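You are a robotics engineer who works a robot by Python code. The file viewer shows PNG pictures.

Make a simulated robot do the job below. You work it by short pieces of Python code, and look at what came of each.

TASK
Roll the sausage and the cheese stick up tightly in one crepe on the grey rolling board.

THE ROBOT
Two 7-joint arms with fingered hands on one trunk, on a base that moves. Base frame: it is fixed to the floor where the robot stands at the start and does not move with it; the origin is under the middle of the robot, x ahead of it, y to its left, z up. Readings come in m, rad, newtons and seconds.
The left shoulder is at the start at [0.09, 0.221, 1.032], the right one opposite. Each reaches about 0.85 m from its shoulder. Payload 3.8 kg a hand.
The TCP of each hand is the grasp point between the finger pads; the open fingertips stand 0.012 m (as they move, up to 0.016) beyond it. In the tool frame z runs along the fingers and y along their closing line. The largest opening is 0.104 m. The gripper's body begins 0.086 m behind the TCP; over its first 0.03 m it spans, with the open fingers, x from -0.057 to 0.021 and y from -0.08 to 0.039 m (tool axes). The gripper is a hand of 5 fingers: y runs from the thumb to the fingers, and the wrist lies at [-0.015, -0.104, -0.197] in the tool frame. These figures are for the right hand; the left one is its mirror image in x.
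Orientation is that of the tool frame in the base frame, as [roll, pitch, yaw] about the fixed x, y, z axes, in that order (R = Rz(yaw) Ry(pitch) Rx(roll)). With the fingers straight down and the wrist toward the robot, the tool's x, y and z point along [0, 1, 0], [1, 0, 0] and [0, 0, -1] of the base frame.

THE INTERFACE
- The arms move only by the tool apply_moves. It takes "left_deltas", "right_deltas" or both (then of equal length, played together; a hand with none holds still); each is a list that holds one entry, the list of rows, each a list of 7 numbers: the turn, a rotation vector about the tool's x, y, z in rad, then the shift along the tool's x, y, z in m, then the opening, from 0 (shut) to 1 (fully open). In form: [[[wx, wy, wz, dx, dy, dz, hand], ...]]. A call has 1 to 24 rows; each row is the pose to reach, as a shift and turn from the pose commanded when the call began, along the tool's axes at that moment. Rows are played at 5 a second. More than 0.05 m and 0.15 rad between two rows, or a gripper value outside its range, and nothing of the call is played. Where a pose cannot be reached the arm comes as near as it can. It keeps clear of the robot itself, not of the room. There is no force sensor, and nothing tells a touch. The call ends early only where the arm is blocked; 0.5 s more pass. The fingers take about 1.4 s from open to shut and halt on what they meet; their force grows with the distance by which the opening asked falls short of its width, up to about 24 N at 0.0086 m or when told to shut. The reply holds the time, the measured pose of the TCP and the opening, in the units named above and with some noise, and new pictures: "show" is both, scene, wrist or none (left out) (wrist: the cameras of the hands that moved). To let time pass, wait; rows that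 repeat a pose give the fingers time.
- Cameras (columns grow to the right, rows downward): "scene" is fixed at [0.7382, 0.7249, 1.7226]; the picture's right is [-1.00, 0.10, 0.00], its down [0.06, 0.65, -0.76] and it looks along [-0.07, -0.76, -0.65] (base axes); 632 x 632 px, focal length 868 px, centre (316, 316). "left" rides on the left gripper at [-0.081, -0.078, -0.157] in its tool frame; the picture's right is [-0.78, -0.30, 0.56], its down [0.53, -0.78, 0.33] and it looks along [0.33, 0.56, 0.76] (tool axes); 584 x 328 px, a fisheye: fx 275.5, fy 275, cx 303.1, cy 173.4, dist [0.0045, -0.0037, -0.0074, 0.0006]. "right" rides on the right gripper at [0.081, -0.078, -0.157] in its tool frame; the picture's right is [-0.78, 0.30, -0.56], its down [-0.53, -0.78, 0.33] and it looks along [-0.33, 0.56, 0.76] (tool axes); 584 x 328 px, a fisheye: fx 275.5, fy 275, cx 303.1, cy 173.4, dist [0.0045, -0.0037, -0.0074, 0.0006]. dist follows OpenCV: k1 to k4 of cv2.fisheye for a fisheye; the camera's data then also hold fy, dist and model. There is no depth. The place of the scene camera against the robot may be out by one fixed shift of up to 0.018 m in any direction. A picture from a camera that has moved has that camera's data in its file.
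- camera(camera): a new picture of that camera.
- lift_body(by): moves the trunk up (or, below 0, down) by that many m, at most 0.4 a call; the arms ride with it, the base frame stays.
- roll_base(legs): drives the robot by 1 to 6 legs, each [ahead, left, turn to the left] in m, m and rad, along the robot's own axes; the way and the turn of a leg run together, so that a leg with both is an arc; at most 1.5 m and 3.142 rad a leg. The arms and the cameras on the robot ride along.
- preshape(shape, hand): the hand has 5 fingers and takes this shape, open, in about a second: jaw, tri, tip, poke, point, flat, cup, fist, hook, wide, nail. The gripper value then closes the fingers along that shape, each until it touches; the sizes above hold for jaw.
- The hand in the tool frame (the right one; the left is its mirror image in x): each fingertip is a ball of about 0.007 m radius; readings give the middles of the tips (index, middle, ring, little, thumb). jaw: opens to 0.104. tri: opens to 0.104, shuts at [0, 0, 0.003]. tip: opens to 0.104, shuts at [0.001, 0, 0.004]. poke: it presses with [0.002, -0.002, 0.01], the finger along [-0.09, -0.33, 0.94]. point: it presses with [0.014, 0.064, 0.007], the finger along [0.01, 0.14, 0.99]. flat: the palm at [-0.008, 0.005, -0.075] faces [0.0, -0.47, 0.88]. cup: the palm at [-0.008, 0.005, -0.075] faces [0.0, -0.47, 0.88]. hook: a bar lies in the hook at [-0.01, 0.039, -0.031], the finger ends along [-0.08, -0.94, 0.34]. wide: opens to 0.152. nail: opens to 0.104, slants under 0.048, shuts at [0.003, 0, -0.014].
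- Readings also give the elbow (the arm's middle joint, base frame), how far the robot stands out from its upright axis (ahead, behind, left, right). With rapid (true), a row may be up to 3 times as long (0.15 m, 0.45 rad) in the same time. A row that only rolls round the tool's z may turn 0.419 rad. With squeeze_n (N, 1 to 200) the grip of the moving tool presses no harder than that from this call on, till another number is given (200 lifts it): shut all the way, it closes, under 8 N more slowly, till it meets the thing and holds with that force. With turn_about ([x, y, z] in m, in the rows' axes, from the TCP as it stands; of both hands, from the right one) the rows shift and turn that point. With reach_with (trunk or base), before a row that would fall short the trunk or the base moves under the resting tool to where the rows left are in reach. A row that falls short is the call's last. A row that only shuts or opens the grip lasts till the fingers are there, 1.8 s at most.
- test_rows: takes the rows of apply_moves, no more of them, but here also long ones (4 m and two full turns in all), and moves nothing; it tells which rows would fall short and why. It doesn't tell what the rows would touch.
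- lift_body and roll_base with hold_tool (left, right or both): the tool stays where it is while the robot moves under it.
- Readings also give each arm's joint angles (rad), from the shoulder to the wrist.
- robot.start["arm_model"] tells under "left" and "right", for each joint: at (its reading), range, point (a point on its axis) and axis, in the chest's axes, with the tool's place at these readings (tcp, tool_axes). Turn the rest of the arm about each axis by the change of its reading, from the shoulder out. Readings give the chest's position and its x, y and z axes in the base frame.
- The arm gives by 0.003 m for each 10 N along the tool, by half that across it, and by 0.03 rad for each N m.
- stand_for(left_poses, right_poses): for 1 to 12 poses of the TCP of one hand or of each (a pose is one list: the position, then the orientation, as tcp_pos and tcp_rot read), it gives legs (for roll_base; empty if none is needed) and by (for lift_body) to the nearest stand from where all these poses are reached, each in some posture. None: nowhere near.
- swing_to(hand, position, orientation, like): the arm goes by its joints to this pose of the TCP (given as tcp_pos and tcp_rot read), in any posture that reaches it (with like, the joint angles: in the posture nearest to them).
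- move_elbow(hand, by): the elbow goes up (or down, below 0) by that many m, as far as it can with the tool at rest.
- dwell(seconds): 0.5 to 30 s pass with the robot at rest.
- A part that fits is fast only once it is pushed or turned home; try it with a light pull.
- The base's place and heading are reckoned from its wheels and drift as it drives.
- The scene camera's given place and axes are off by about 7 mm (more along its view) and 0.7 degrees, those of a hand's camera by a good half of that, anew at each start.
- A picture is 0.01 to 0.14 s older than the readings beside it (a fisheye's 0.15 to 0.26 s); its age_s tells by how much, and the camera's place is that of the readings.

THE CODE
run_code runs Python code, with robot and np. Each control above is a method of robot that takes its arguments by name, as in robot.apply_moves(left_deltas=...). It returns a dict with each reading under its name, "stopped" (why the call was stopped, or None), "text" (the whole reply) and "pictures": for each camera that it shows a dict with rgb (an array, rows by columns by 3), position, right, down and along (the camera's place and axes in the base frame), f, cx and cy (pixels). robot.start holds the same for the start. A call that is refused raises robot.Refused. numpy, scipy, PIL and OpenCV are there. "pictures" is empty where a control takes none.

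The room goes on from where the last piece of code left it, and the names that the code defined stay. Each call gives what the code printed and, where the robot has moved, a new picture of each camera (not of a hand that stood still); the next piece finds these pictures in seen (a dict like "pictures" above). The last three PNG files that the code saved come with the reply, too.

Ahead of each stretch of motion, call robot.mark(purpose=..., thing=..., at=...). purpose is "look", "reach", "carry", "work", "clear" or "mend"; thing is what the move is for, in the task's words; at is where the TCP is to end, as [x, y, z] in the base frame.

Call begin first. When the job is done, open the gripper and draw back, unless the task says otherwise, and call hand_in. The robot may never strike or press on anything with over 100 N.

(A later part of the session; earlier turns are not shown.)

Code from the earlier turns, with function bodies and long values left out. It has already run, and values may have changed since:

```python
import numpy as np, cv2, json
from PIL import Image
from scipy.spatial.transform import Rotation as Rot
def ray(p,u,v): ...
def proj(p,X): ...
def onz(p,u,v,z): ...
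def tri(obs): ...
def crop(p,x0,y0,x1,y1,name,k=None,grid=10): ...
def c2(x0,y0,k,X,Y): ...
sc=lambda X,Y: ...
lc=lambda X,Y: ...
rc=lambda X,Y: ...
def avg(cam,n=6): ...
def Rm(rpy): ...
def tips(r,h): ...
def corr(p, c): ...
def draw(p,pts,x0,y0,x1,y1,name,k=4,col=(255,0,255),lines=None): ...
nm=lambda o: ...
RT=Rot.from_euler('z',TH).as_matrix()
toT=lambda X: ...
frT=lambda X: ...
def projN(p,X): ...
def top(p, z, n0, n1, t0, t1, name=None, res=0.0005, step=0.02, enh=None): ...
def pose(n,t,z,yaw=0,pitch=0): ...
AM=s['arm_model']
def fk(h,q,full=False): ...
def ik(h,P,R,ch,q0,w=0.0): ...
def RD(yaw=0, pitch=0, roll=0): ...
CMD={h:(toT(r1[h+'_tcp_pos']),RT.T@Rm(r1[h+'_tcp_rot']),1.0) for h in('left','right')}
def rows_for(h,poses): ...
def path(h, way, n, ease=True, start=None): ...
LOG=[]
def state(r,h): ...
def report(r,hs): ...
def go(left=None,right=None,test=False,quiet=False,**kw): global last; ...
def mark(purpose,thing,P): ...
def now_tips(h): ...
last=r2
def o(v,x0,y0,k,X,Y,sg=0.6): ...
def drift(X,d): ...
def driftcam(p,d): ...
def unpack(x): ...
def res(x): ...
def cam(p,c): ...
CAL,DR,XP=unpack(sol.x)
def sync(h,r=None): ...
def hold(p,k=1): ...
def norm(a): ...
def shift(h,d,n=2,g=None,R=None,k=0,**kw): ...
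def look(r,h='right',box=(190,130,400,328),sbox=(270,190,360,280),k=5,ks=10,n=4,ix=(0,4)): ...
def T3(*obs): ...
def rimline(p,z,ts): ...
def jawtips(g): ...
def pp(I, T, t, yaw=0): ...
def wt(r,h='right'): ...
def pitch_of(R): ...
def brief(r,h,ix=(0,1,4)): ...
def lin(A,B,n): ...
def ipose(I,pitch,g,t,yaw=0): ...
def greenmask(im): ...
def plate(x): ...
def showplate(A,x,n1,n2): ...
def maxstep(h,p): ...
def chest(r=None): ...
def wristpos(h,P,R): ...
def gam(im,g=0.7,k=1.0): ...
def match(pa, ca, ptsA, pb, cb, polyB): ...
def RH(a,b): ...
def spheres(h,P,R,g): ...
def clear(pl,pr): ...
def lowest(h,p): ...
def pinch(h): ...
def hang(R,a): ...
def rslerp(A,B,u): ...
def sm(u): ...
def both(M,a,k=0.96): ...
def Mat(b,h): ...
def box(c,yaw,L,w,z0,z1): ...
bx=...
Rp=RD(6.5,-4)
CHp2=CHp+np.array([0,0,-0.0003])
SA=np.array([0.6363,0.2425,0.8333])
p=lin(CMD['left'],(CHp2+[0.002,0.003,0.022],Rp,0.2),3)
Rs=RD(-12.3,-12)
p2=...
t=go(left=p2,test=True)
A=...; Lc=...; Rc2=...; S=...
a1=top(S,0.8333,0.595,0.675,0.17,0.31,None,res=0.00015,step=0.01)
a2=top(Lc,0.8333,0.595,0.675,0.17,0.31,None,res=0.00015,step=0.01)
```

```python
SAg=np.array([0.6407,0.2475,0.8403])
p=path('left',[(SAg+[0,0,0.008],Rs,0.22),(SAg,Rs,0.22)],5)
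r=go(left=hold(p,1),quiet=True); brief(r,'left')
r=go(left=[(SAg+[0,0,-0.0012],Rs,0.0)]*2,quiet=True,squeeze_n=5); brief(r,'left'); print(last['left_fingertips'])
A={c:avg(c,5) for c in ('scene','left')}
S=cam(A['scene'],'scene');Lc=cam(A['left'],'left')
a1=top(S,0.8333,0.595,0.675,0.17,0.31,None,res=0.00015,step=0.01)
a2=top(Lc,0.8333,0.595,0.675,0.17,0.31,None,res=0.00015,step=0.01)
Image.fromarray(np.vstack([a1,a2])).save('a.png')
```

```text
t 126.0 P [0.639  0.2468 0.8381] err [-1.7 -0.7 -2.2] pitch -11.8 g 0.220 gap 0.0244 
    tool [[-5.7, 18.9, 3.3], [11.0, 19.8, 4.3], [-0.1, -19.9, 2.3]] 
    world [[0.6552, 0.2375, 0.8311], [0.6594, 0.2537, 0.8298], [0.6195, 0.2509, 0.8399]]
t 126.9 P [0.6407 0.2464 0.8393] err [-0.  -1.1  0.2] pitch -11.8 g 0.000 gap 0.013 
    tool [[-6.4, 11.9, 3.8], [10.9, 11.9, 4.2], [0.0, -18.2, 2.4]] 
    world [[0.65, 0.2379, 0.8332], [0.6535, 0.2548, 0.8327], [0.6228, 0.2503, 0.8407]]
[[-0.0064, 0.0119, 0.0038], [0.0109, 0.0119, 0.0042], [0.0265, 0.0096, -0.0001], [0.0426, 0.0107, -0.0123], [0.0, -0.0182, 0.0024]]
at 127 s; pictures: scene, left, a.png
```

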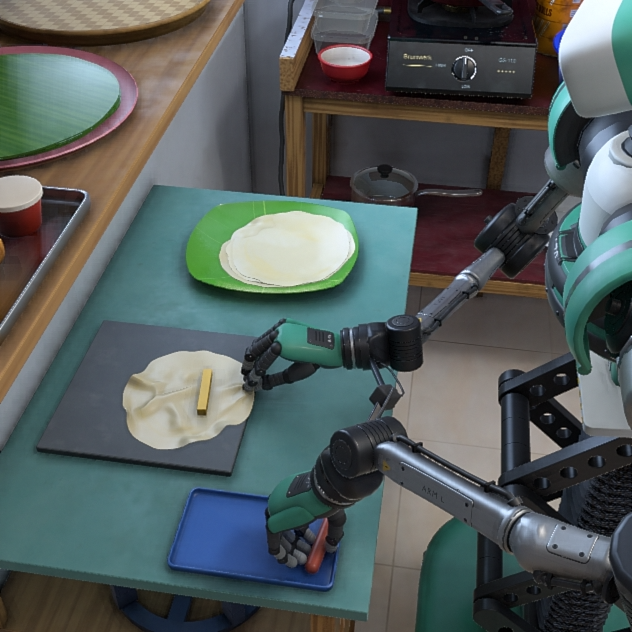

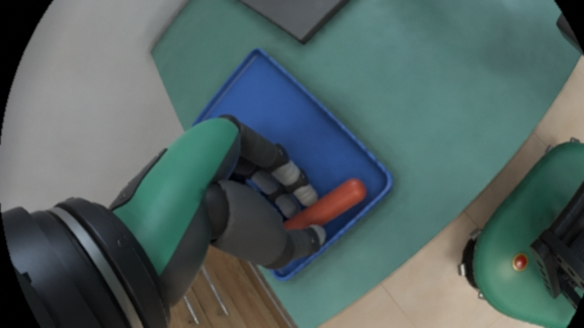

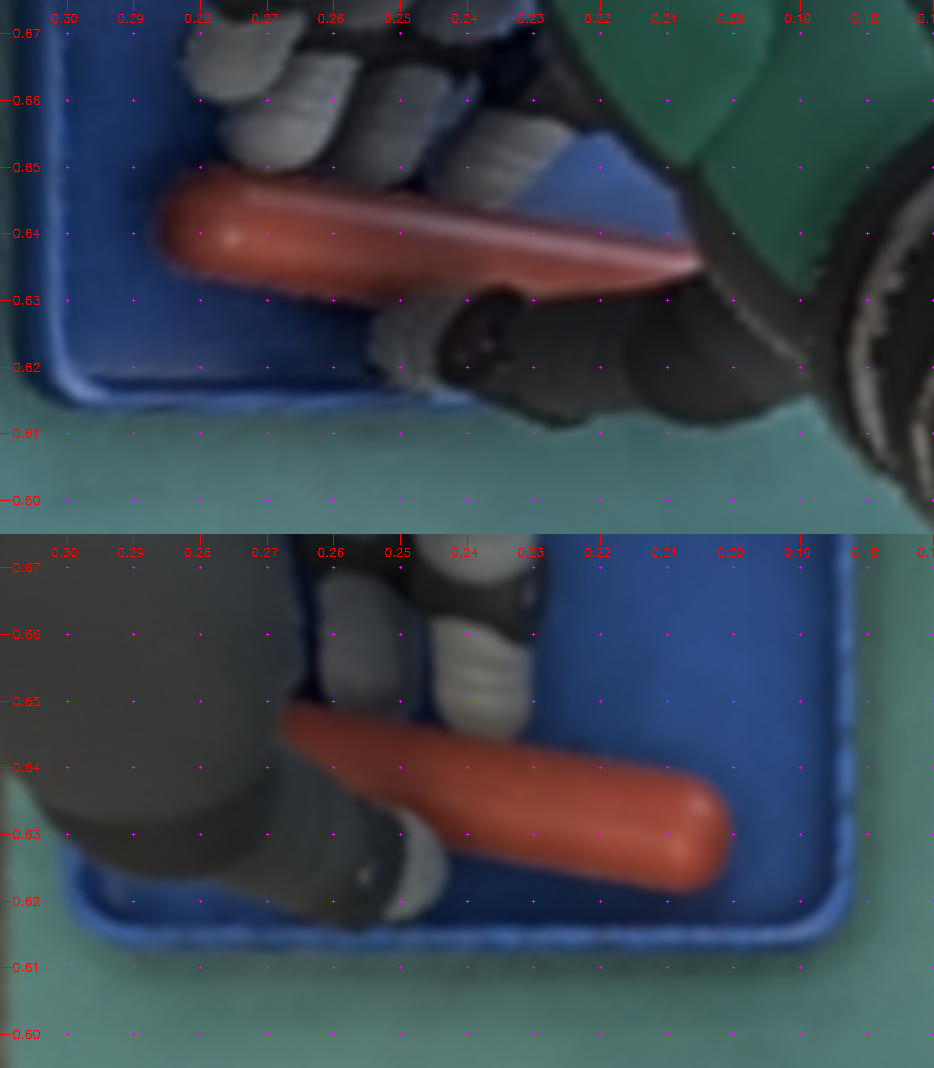

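```python
U9=np.array([np.cos(np.radians(9)),np.sin(np.radians(9)),0]);V9=np.array([-U9[1],U9[0],0])
CHn=np.array([0.8395,0.0215,0.8395])
Rp=RD(5.7,-8)
SAp=CHn-0.017*U9+0.002*V9; SAp[2]=0.8535
off=np.array([-0.0055,-0.0025,0.0065])
TP=SAp-Rp@off; print(TP,clear((TP,Rp,0.16),CMD['right']),clear((TP,Rp,0.24),CMD['right']))
mark('carry','sausage',TP)
p=path('left',[(SAg+[0.002,0,0.02],Rs,0),(np.array([0.74,0.2,0.888]),RD(-5,-10),0),(np.array([0.825,0.085,0.888]),RD(4,-8),0),(TP+[0.003,0.004,0.014],Rp,0)],19)
t=go(left=p,test=True); print(maxstep('left',p))
print([clear(q,CMD['right']) for q in p[9:]])
if 'every row is in reach' in t['text'] and min(clear(q,CMD['right'])[0] for q in p)>0.006:
    r=go(left=hold(p,1)); brief(r,'left')
    A={c:avg(c,5) for c in ('scene','left','right')}
    S=cam(A['scene'],'scene');Lc=cam(A['left'],'left');Rc2=cam(A['right'],'right')
    bx=box(CHn,9,0.082,0.0126,0.8335,0.8461)
    P,R=state(r,'left'); c=P+R@off; sl=[[frT(c+0.0345*V9),frT(c-0.0345*V9)]]
    draw(Lc,tips(last,'left'),200,100,460,328,'a.png',4,lines=bx+sl)
    draw(Rc2,tips(last,'left'),170,90,360,260,'b.png',6,lines=bx+sl)
    draw(S,tips(last,'left'),160,335,270,435,'c.png',9,lines=bx+sl)
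```

```text
[0.8252 0.0266 0.8596] (0.008, 18, 4) (0.007, 18, 4)
every row is in reach
left fingertips at the last pose, as now bent (base frame): [[0.822, -0.181, 0.868], [0.825, -0.164, 0.868], [0.825, -0.148, 0.873], [0.83, -0.132, 0.884], [0.793, -0.17, 0.874]]
(np.float64(0.027288280334698618), 0.027183560883904945)
[(0.117, 20, 9), (0.107, 20, 9), (0.101, 20, 9), (0.086, 18, 4), (0.071, 18, 4), (0.057, 18, 4), (0.045, 18, 4), (0.034, 18, 4), (0.026, 18, 4), (0.021, 18, 4)]
left TCP [0.8276 0.0308 0.8744] err mm [-0.6  0.2  0.8] rot err [-0.002 -0.009  0.003] gap 0.0106 q [1.009, 0.438, -0.923, 1.621, 0.527, -1.56, 0.935] elbow [0.53 0.27 1.01]
   tips [[-0.0048, 0.0119, 0.004], [0.0102, 0.0119, 0.004], [0.0265, 0.0096, -0.0001], [0.0434, 0.0084, -0.0125], [0.0003, -0.0144, 0.0031]]
t 131.1 stopped None chest [0.2448, -0.1132, 1.1703]
real s 19.2
t 131.1 P [0.8276 0.0308 0.8744] err [-0.6  0.2  0.8] pitch -7.5 g 0.000 gap 0.0106 
    tool [[-4.8, 11.9, 4.0], [10.2, 11.9, 4.0], [0.3, -14.4, 3.1]] 
    world [[0.8393, 0.0272, 0.8689], [0.8378, 0.0421, 0.8689], [0.813, 0.0296, 0.8732]]
a.png origin 200 100 k 4
b.png origin 170 90 k 6
c.png origin 160 335 k 9
at 131 s; pictures: scene, left, a.png, b.png, c.png
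```

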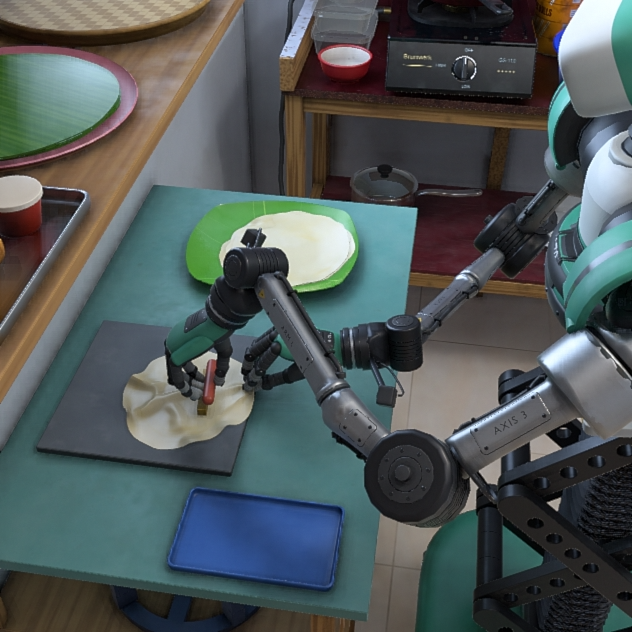

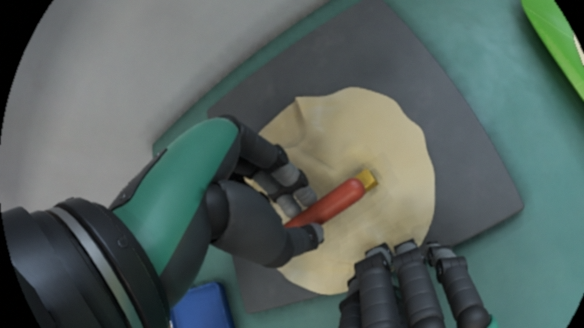

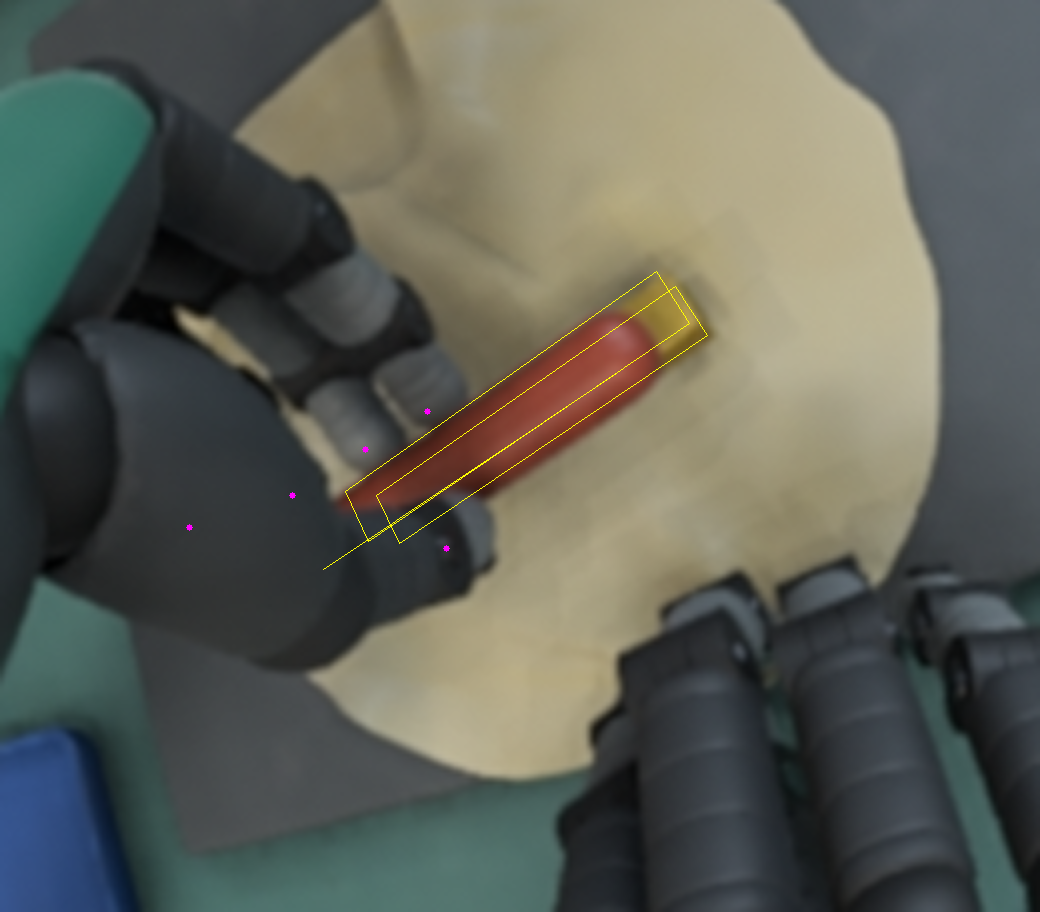

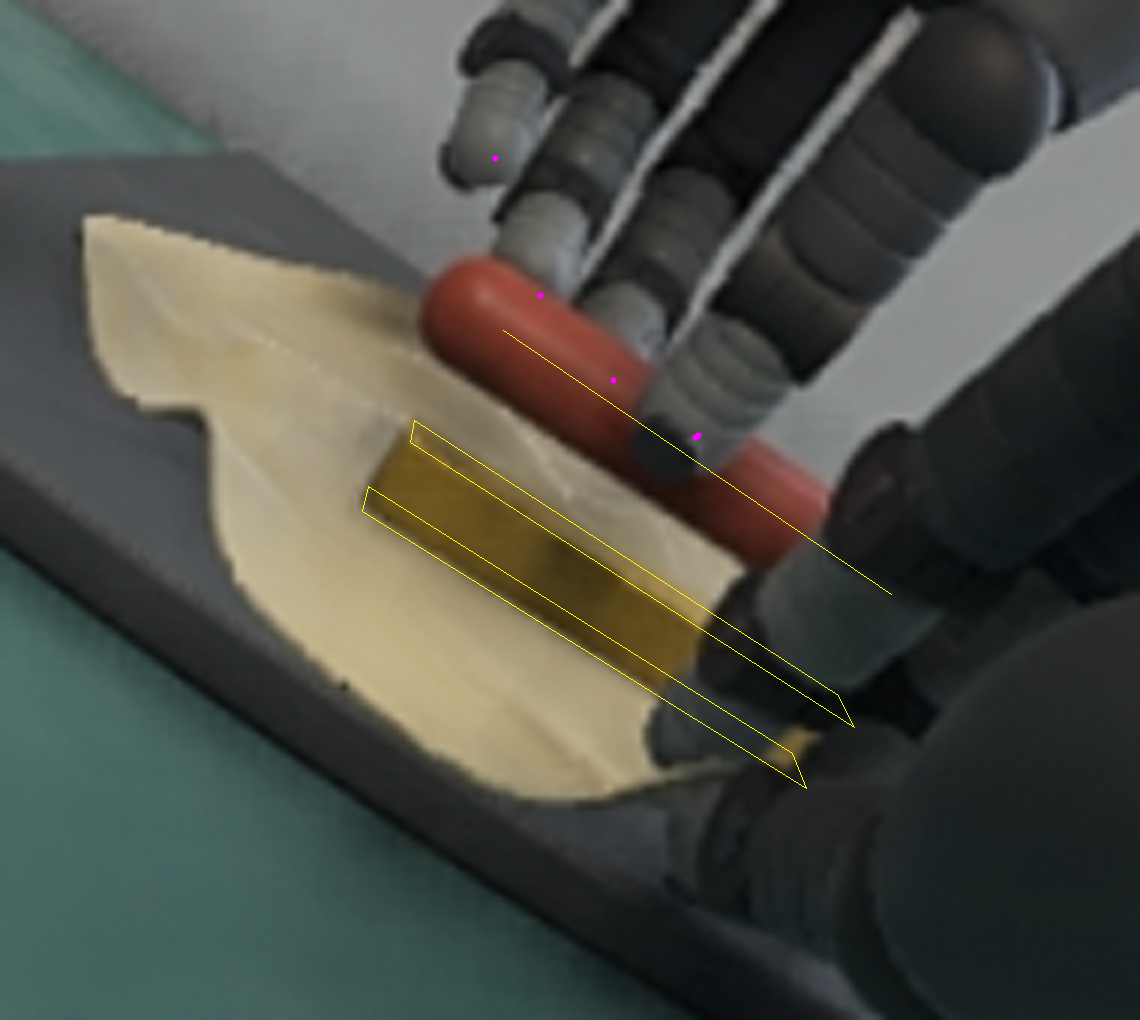

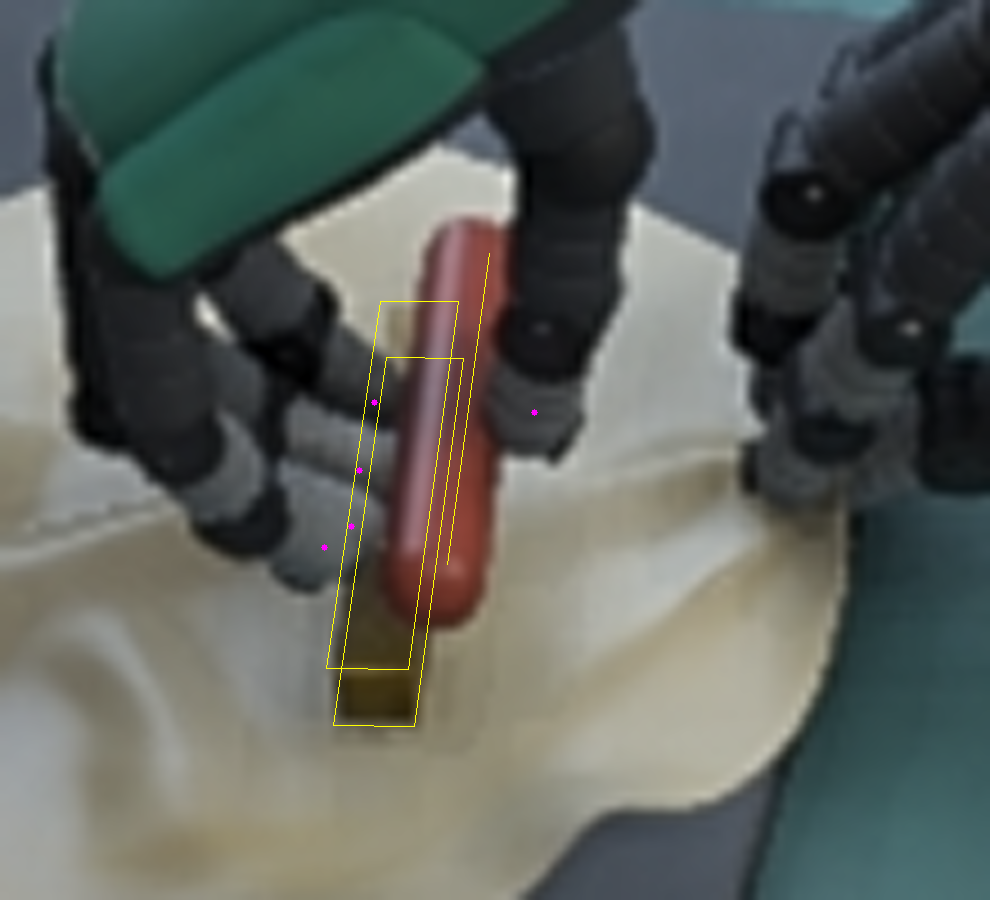

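```python
Rp=RD(7,-8)
TP2=TP+np.array([-0.001,-0.0015,0.0])
p=path('left',[(TP2,Rp,0)],4)
r=go(left=hold(p,1),quiet=True); brief(r,'left')
mark('clear','sausage',TP2+[0.01,0.02,0.04])
r=go(left=[(TP2,Rp,0.19)],quiet=True); brief(r,'left')
A={c:avg(c,5) for c in ('scene','left','right')}
S=cam(A['scene'],'scene');Lc=cam(A['left'],'left');Rc2=cam(A['right'],'right')
c=CHn-0.0153*U9; c[2]=0.8425; sl=[[frT(c+0.0345*V9),frT(c-0.0345*V9)]]
draw(Lc,tips(last,'left'),200,100,460,328,'a.png',4,lines=bx+sl)
draw(Rc2,tips(last,'left'),170,90,360,260,'b.png',6,lines=bx+sl)
draw(S,tips(last,'left'),160,335,270,435,'c.png',9,lines=bx+sl)
```

```text
t 132.2 P [0.8252 0.0257 0.8607] err [1.  0.6 1.1] pitch -8.0 g 0.000 gap 0.0105 
    tool [[-4.8, 11.9, 4.0], [10.2, 11.9, 4.0], [0.3, -14.4, 3.1]] 
    world [[0.837, 0.0223, 0.8551], [0.8351, 0.0372, 0.855], [0.8106, 0.0242, 0.8596]]
t 133.4 P [0.8251 0.0257 0.8611] err [0.9 0.5 1.5] pitch -8.0 g 0.190 gap 0.0192 
    tool [[-6.4, 16.4, 4.6], [11.4, 15.4, 3.6], [1.1, -19.4, 2.7]] 
    world [[0.8414, 0.0212, 0.8543], [0.8383, 0.0388, 0.8553], [0.8055, 0.0243, 0.8611]]
a.png origin 200 100 k 4
b.png origin 170 90 k 6
c.png origin 160 335 k 9
at 134 s; pictures: scene, left, a.png, b.png, c.png
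```

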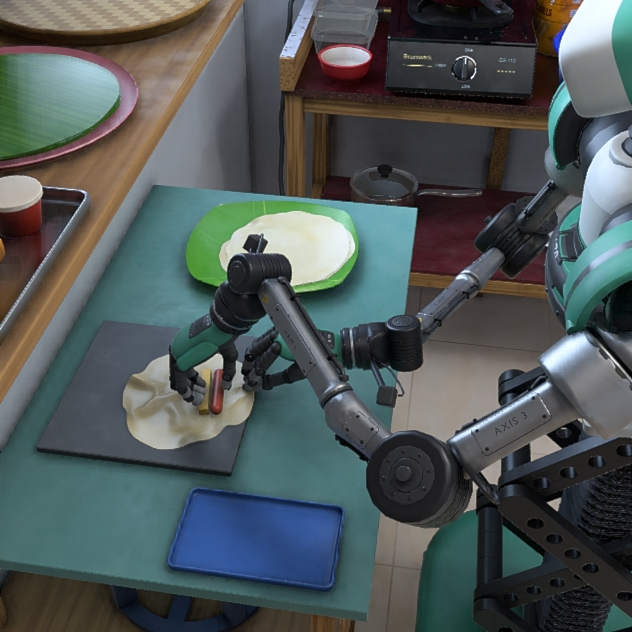

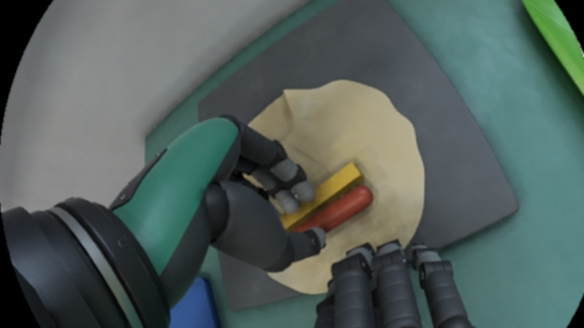

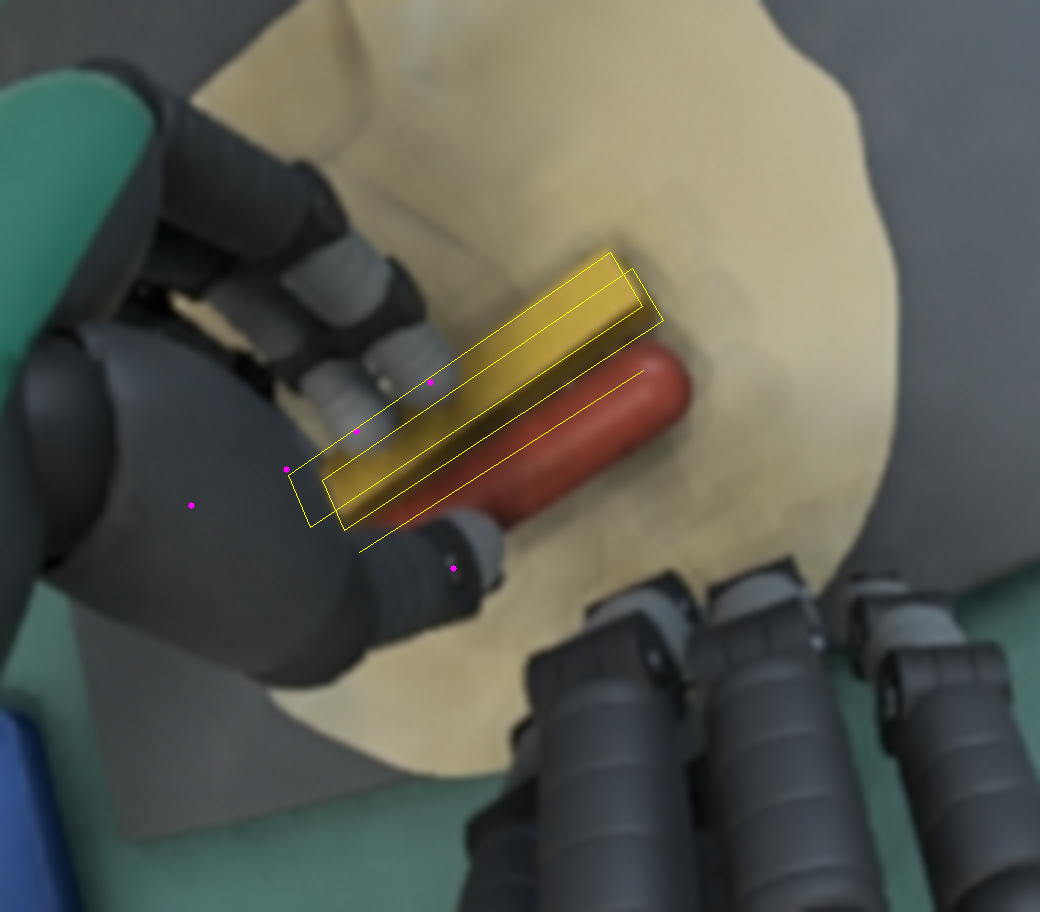

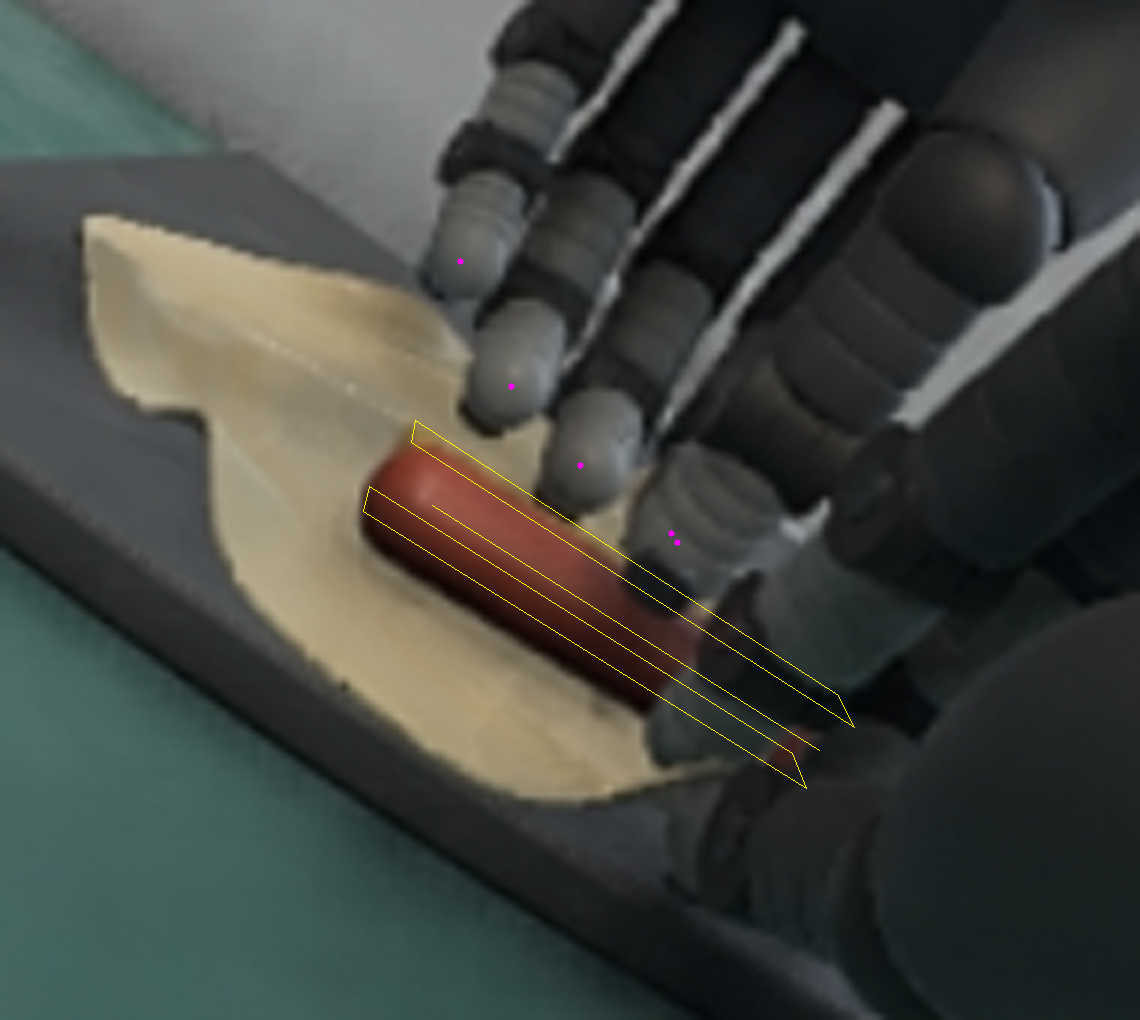

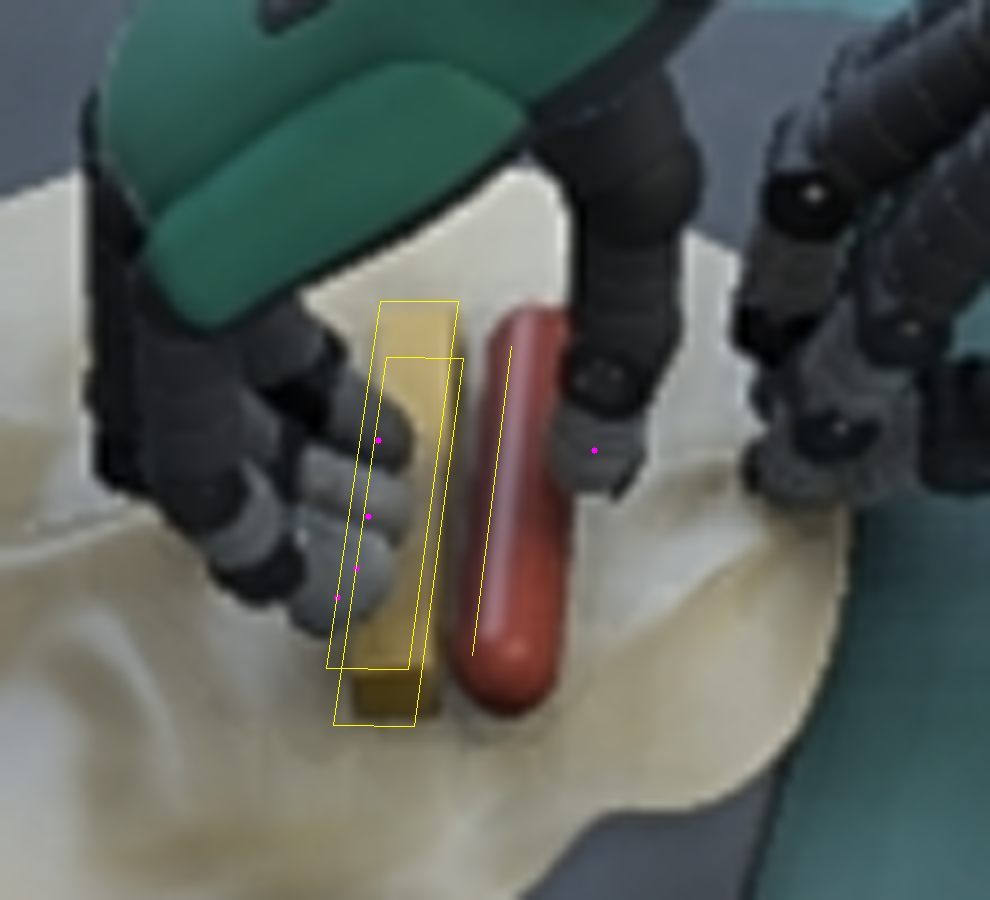

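```python
print(last['text'][:2500])
print([k for k in last.keys()])
ch=chest(); print(ch)
print(DR)
```

```text
t: 133.4
left_tcp_pos: [0.8063, -0.1771, 0.8611]
left_tcp_rot: [-3.002, 0.006, 1.448]
left_finger_gap: 0.0192
left_shape: jaw
left_fingertips: [[-0.0064, 0.0164, 0.0046], [0.0114, 0.0154, 0.0036], [0.0268, 0.0142, -0.0006], [0.0435, 0.0124, -0.0114], [0.0011, -0.0194, 0.0027]]
left_joint angles: [0.988, 0.422, -0.935, 1.611, 0.504, -1.552, 0.967]
left_elbow: [0.5756, 0.1274, 0.9993]
right_tcp_pos: [0.7504, -0.1855, 0.8494]
right_tcp_rot: [2.338, -0.002, 1.494]
right_finger_gap: 0.0
right_shape: jaw
right_fingertips: [[0.007, 0.004, 0.0039], [-0.012, 0.0029, 0.0054], [-0.0279, -0.0005, 0.0006], [-0.0423, 0.0018, -0.0115], [-0.0007, -0.0069, 0.0038]]
right_joint angles: [0.459, 0.321, -1.103, 1.824, -0.899, -0.979, 1.354]
right_elbow: [0.3154, -0.4333, 0.9049]
left joints allow a turn about the tool's z of: [2.094, -1.571]
trunk travel left (down, up): [-0.243, 0.214]
robot x, y, heading: [0.2409, -0.1113, -0.251]
stands out: [0.622, 0.373, 0.397, 0.354]
chest position: [0.2447, -0.1131, 1.1703]
chest axes: [[0.9612, -0.2484, -0.1202], [0.2502, 0.9682, 0.0], [0.1164, -0.0301, 0.9928]]
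['stopped', 'text', 't', 'left_tcp_pos', 'left_tcp_rot', 'left_finger_gap', 'left_shape', 'left_fingertips', 'left_joint angles', 'left_elbow', 'right_tcp_pos', 'right_tcp_rot', 'right_finger_gap', 'right_shape', 'right_fingertips', 'right_joint angles', 'right_elbow', "left joints allow a turn about the tool's z of", 'trunk travel left (down, up)', 'robot x, y, heading', 'stands out', 'chest position', 'chest axes', 'pictures']
(array([ 0.2649, -0.0498,  1.1703]), array([[ 0.9928,  0.0056,  0.1202],
       [-0.0055,  1.    , -0.0007],
       [-0.1202,  0.    ,  0.9928]]))
[-0.      0.0008  0.0012]
at 134 s; pictures: none, as the robot has not moved
```

```python
qR=np.array(last['right_joint angles']); qL=np.array(last['left_joint angles'])
print(AM['right']['range'])
c0=robot.start; ch0=(toT(c0['chest position']),RT.T@np.array(c0['chest axes']).T); print(ch0,c0['robot x, y, heading'])
chests=[(round(r_['t'],1),np.round(toT(r_['chest position']),3),np.round(np.degrees(np.arcsin(np.array(r_['chest axes'])[0][2])),1),np.round(toT(list(r_['robot x, y, heading'][:2])+[0]),3)) for r_ in LOG[::12]]
for c in chests: print(c)
def chmod(dn,dt,yaw,dz=0):
    cp,cR=ch; b=np.array([0.261,-0.049,0])
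    if dz:  # lowering by 0.12 bows forward
        f=-dz/0.12; cp=cp+np.array([0.03*f,0,dz]); cR=Rot.from_euler('y',f*0.085).as_matrix()@cR
    Rz=Rot.from_euler('z',yaw,degrees=True).as_matrix()
    return (b+Rz@(cp-b)+[dn,dt,0],Rz@cR)
def best(h,P,R,c,q0):
    q,e,er,m,pts=ik(h,np.array(P),R,c,q0,w=0.5)
    return q,e,er,m,pts
for st in [(0,0,0,0),(0.02,0.12,0,0),(0.02,0.2,0,0),(0.0,0.1,15,0),(0.02,0.15,15,0),(0.02,0.15,25,0),(0.02,0.15,15,0.08),(0.02,0.15,15,-0.08)]:
    c=chmod(*st); out=[]
    q0=qR
    for P,pit in [((0.84,0.02,0.86),0),((0.845,0.025,0.86),-30),((0.85,0.025,0.86),-45),((0.855,0.025,0.865),-55),((0.895,0.032,0.865),-45),((0.94,0.04,0.865),-30)]:
        q,e,er,m,pts=best('right',P,RD(9,pit),c,q0); q0=q
        out.append('%d: e%.0f/%.0f m%.2f j4 %.2f j6 %.2f ez %.2f'%(pit,e*1000,np.degrees(er),m,q[3],q[5],pts[3][2]))
    print(st); print('   '+'\n   '.join(out))
```

```text
[[-1.15192, 2.96706], [-0.40143, 2.56563], [-2.56563, 2.56563], [0.03491, 2.51327], [-2.86234, 2.86234], [-2.00713, 2.00713], [-3.00197, 3.00197]]
(array([0.0521, 0.0118, 1.0425]), array([[ 0.9301, -0.2448,  0.2739],
       [ 0.2348,  0.9696,  0.0691],
       [-0.2825,  0.0001,  0.9593]])) [0.0033, 0.0008, -0.002]
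(9.4, array([ 0.266, -0.051,  1.171]), np.float64(-7.0), array([ 0.261, -0.049,  0.   ]))
(32.7, array([ 0.265, -0.049,  1.169]), np.float64(-7.0), array([ 0.261, -0.049,  0.   ]))
(57.2, array([ 0.266, -0.05 ,  1.17 ]), np.float64(-7.0), array([ 0.261, -0.049,  0.   ]))
(104.6, array([ 0.264, -0.049,  1.17 ]), np.float64(-6.9), array([ 0.261, -0.049,  0.   ]))
(126.9, array([ 0.265, -0.05 ,  1.17 ]), np.float64(-6.9), array([ 0.261, -0.049,  0.   ]))
(0, 0, 0, 0)
   0: e0/0 m0.56 j4 1.36 j6 -1.29 ez 1.04
   -30: e2/1 m0.09 j4 0.31 j6 -1.34 ez 1.12
   -45: e28/9 m0.07 j4 0.20 j6 -1.43 ez 1.13
   -55: e46/15 m0.08 j4 0.20 j6 -1.49 ez 1.13
   -45: e47/15 m0.08 j4 0.20 j6 -1.33 ez 1.13
   -30: e44/13 m0.07 j4 0.20 j6 -1.12 ez 1.13
(0.02, 0.12, 0, 0)
   0: e0/0 m0.79 j4 1.71 j6 -1.22 ez 1.06
   -30: e0/0 m0.66 j4 1.08 j6 -1.35 ez 1.13
   -45: e1/0 m0.25 j4 0.29 j6 -1.56 ez 1.12
   -55: e20/6 m0.17 j4 0.20 j6 -1.63 ez 1.12
   -45: e21/7 m0.17 j4 0.20 j6 -1.48 ez 1.13
   -30: e15/5 m0.17 j4 0.21 j6 -1.26 ez 1.13
(0.02, 0.2, 0, 0)
   0: e0/0 m0.72 j4 1.79 j6 -1.20 ez 1.04
   -30: e0/0 m0.67 j4 1.20 j6 -1.34 ez 1.13
   -45: e0/0 m0.48 j4 0.63 j6 -1.53 ez 1.13
   -55: e13/4 m0.17 j4 0.21 j6 -1.66 ez 1.12
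   -45: e13/4 m0.17 j4 0.21 j6 -1.51 ez 1.13
   -30: e8/2 m0.18 j4 0.21 j6 -1.30 ez 1.13
(0.0, 0.1, 15, 0)
   0: e0/0 m0.66 j4 1.86 j6 -1.29 ez 1.05
   -30: e0/0 m0.66 j4 1.30 j6 -1.35 ez 1.13
   -45: e0/0 m0.51 j4 0.83 j6 -1.50 ez 1.13
   -55: e5/1 m0.19 j4 0.22 j6 -1.68 ez 1.12
   -45: e6/2 m0.18 j4 0.22 j6 -1.54 ez 1.13
   -30: e1/0 m0.28 j4 0.32 j6 -1.35 ez 1.13
(0.02, 0.15, 15, 0)
   0: e0/0 m0.52 j4 2.00 j6 -1.26 ez 1.05
   -30: e0/0 m0.66 j4 1.49 j6 -1.35 ez 1.13
   -45: e0/0 m0.53 j4 1.10 j6 -1.48 ez 1.14
   -55: e0/0 m0.38 j4 0.72 j6 -1.63 ez 1.14
   -45: e0/0 m0.48 j4 0.69 j6 -1.52 ez 1.13
   -30: e0/0 m0.66 j4 0.83 j6 -1.35 ez 1.13
(0.02, 0.15, 25, 0)
   0: e0/0 m0.37 j4 2.14 j6 -1.22 ez 1.08
   -30: e0/0 m0.66 j4 1.67 j6 -1.35 ez 1.13
   -45: e0/0 m0.54 j4 1.34 j6 -1.47 ez 1.14
   -55: e0/0 m0.42 j4 1.06 j6 -1.58 ez 1.14
   -45: e0/0 m0.52 j4 1.05 j6 -1.49 ez 1.14
   -30: e0/0 m0.67 j4 1.14 j6 -1.34 ez 1.13
(0.02, 0.15, 15, 0.08)
   0: e0/0 m0.73 j4 1.79 j6 -1.16 ez 1.06
   -30: e0/0 m0.75 j4 1.26 j6 -1.26 ez 1.16
   -45: e0/0 m0.60 j4 0.76 j6 -1.41 ez 1.17
   -55: e8/2 m0.18 j4 0.21 j6 -1.55 ez 1.16
   -45: e8/2 m0.18 j4 0.21 j6 -1.41 ez 1.17
   -30: e2/1 m0.22 j4 0.26 j6 -1.22 ez 1.17
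(0.02, 0.15, 15, -0.08)
   0: e0/0 m0.38 j4 2.13 j6 -1.28 ez 1.06
   -30: e0/0 m0.57 j4 1.62 j6 -1.43 ez 1.10
   -45: e0/0 m0.45 j4 1.28 j6 -1.56 ez 1.11
   -55: e0/0 m0.32 j4 0.99 j6 -1.68 ez 1.11
   -45: e0/0 m0.41 j4 0.96 j6 -1.59 ez 1.11
   -30: e0/0 m0.57 j4 1.05 j6 -1.43 ez 1.10
at 134 s; pictures: none, as the robot has not moved
```

```python
PK=np.array([0.905,0.215,0.875]);RK=RD(-55,42)
P,R,g=CMD['left']
p=path('left',[(P+[0.006,0.004,0.022],R,g),(np.array([0.86,0.11,0.90]),RD(-8,4),g),(np.array([0.89,0.185,0.893]),RD(-35,25),g),(PK,RK,g)],20)
t=go(left=p,test=True); print(maxstep('left',p))
print([clear(q,CMD['right'])[0] for q in p],lowest('left',p[-1]))
c=chmod(0.015,0.15,15)
print(best('left',PK,RK,c,qL)[:4]); print(best('right',*CMD['right'][:2],c,qR))
if 'every row is in reach' in t['text'] and min(clear(q,CMD['right'])[0] for q in p)>0.005:
    mark('clear','sausage',PK)
    r=go(left=hold(p,1))
    A={c:avg(c,6) for c in ('scene','left','right')}
    S=cam(A['scene'],'scene');Lc=cam(A['left'],'left');Rc2=cam(A['right'],'right')
    top(S,0.833,0.74,0.97,-0.09,0.15,'c.png',res=0.0003)
    crop(A['left'],300,60,584,328,'a.png',4)
```

```text
every row is in reach
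left fingertips at the last pose, as now bent (base frame): [[0.93, -0.029, 0.883], [0.946, -0.022, 0.883], [0.959, -0.013, 0.884], [0.971, 0.001, 0.893], [0.926, -0.001, 0.86]]
(np.float64(0.024475716318179533), 0.09953155822891756)
[0.014, 0.023, 0.031, 0.046, 0.067, 0.089, 0.097, 0.103, 0.113, 0.127, 0.142, 0.159, 0.175, 0.188, 0.2, 0.206, 0.21, 0.212, 0.214, 0.215] (0.853, 16)
(array([ 0.8861,  0.139 , -0.5321,  0.934 ,  1.767 , -0.9074, -1.3984]), np.float64(6.5697382295827515e-06), np.float64(4.240352990064073e-05), np.float64(0.5404153122020647))
(array([-0.1627,  0.939 , -0.538 ,  2.2538, -0.9652, -0.9233,  1.6502]), np.float64(4.650520568048641e-05), np.float64(0.00014425576771875202), np.float64(0.2594258070007136), array([[ 0.3566, -0.0358,  1.1657],
       [ 0.3741, -0.1025,  1.1657],
       [ 0.378 , -0.1746,  1.1161],
       [ 0.4053, -0.3288,  0.9813],
       [ 0.4643, -0.2459,  0.9421],
       [ 0.5633, -0.0484,  0.9117],
       [ 0.6171, -0.0389,  0.905 ]]))
left TCP [0.9044 0.216  0.8737] err mm [-0.6  1.  -1.3] rot err [-0.005 -0.003  0.   ] gap 0.0197 q [0.777, 0.653, -0.386, 0.93, 2.138, -1.07, -1.546] elbow [0.47 0.34 1.  ]
   tips [[-0.0064, 0.0164, 0.0046], [0.0106, 0.0176, 0.0039], [0.0269, 0.0165, 0.0], [0.0425, 0.02, -0.0121], [-0.0002, -0.0181, 0.0025]]
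t 137.9 stopped None chest [0.245, -0.1131, 1.1701]
real s 19.5
a.png origin 300 60 k 4
at 138 s; pictures: scene, left, c.png, a.png
```

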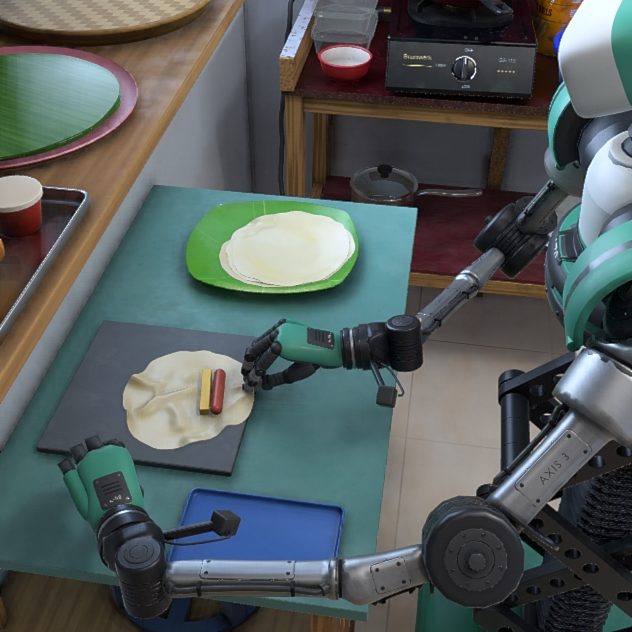

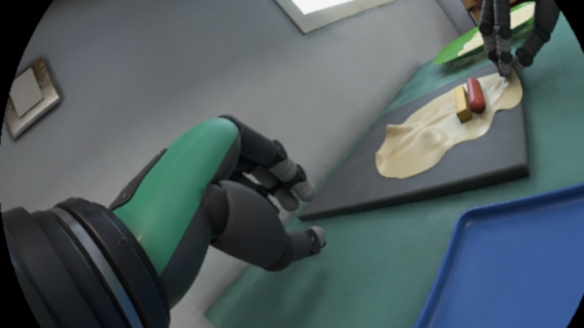

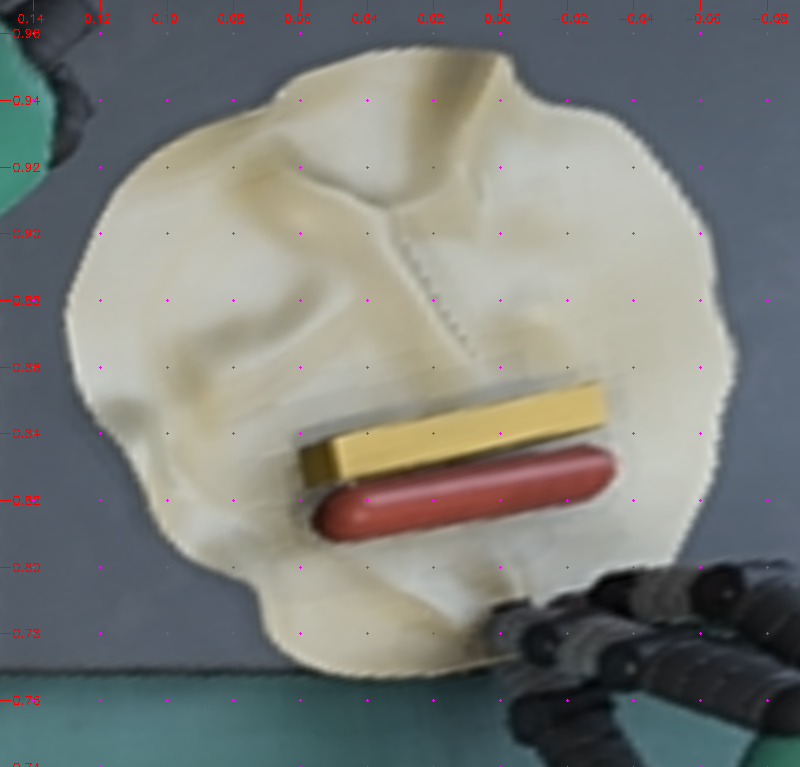

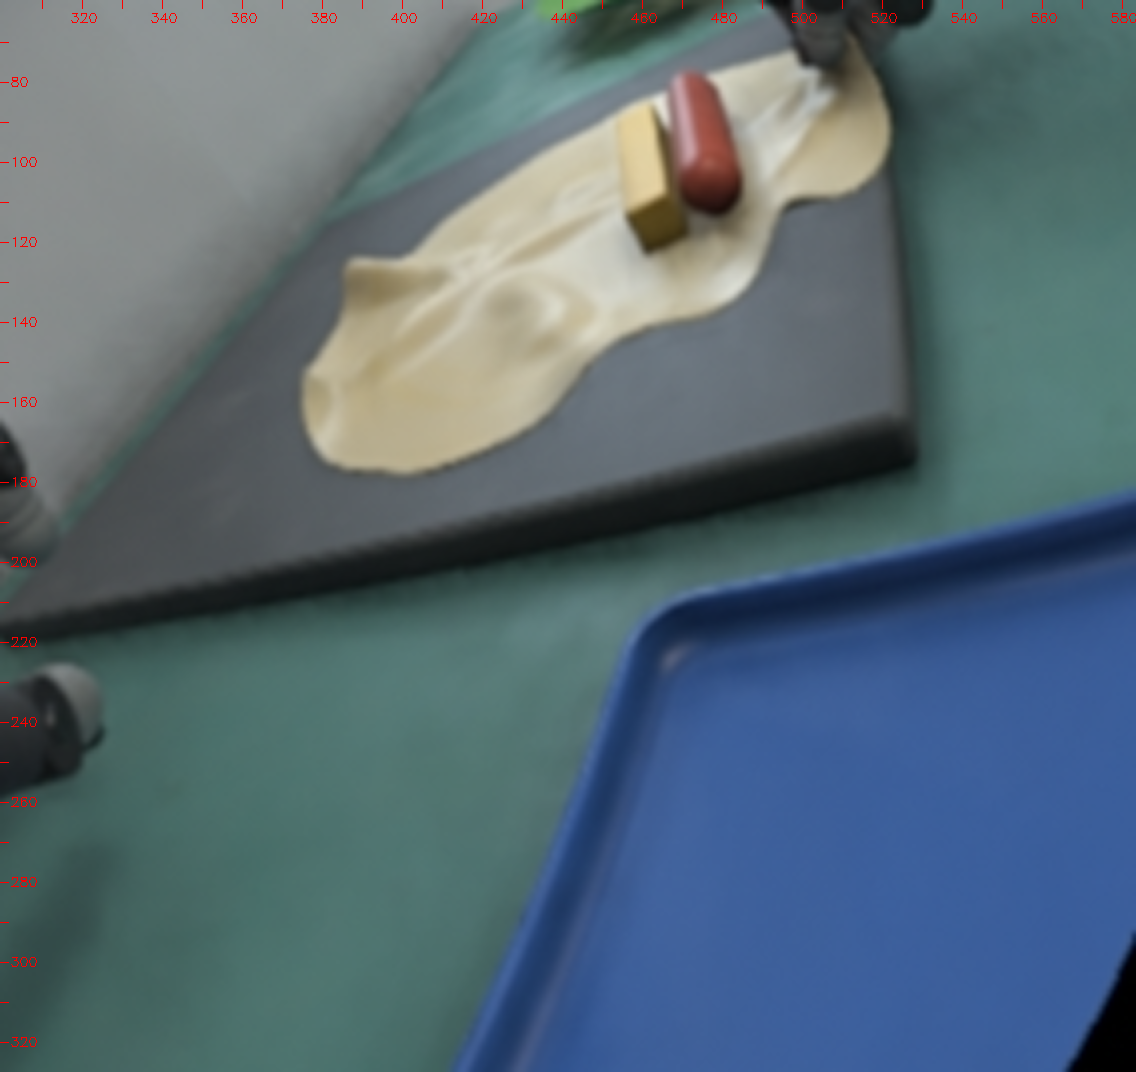

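```python
A0=dict(A); rb=last
mark('work','crepe',CMD['right'][0])
r=robot.roll_base(legs=[[0.025,0.148,0.262]],hold_tool='both'); last=r; LOG.append(r)
print(r['text'][:1500])
for h in('left','right'):
    P,R=state(r,h); print(h,P,np.round((P-CMD[h][0])*1000,1),np.round(np.degrees(Rot.from_matrix(CMD[h][1].T@R).as_rotvec()),2))
print(toT(list(r['robot x, y, heading'][:2])+[0]),np.degrees(r['robot x, y, heading'][2])+14.17)
A={c:avg(c,6) for c in ('scene','left','right')}
S=cam(A['scene'],'scene');Lc=cam(A['left'],'left');Rc2=cam(A['right'],'right')
top(S,0.833,0.74,0.97,-0.09,0.15,'c.png',res=0.0003);
```

```text
t: 141.8
left_tcp_pos: [0.9299, -0.0128, 0.8747]
left_tcp_rot: [2.404, 0.004, 0.373]
left_finger_gap: 0.0197
left_shape: jaw
left_fingertips: [[-0.0064, 0.0164, 0.0046], [0.0106, 0.0176, 0.0039], [0.0269, 0.0165, 0.0], [0.0425, 0.02, -0.0121], [-0.0002, -0.0181, 0.0025]]
left_joint angles: [0.958, 0.18, -0.688, 0.871, 1.958, -0.843, -1.456]
left_elbow: [0.5576, 0.2881, 0.9906]
right_tcp_pos: [0.7496, -0.1863, 0.8504]
right_tcp_rot: [2.341, -0.001, 1.494]
right_finger_gap: 0.0
right_shape: jaw
right_fingertips: [[0.007, 0.004, 0.0039], [-0.0121, 0.0028, 0.0039], [-0.0279, -0.0005, 0.0006], [-0.0423, 0.0018, -0.0115], [-0.0007, -0.0069, 0.0038]]
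right_joint angles: [0.091, 1.082, -0.799, 2.234, -0.904, -1.051, 1.765]
right_elbow: [0.3461, -0.4387, 1.0092]
trunk travel left (down, up): [-0.243, 0.214]
robot x, y, heading: [0.2887, 0.0316, 0.011]
stands out: [0.702, 0.377, 0.331, 0.545]
chest position: [0.2886, 0.0321, 1.1706]
chest axes: [[0.9927, 0.0081, -0.1204], [-0.0081, 1.0, 0.0001], [0.1204, 0.0009, 0.9927]]
left [0.9047 0.2152 0.8747] [-0.3  0.2 -0.3] [-0.26  0.19 -0.56]
right [0.7724 0.0029 0.8504] [ 0.6 -0.7  0.5] [ 0.13 -0.13  0.2 ]
[0.2722 0.1013 0.    ] 14.800253574643905
at 142 s; pictures: scene, c.png
```

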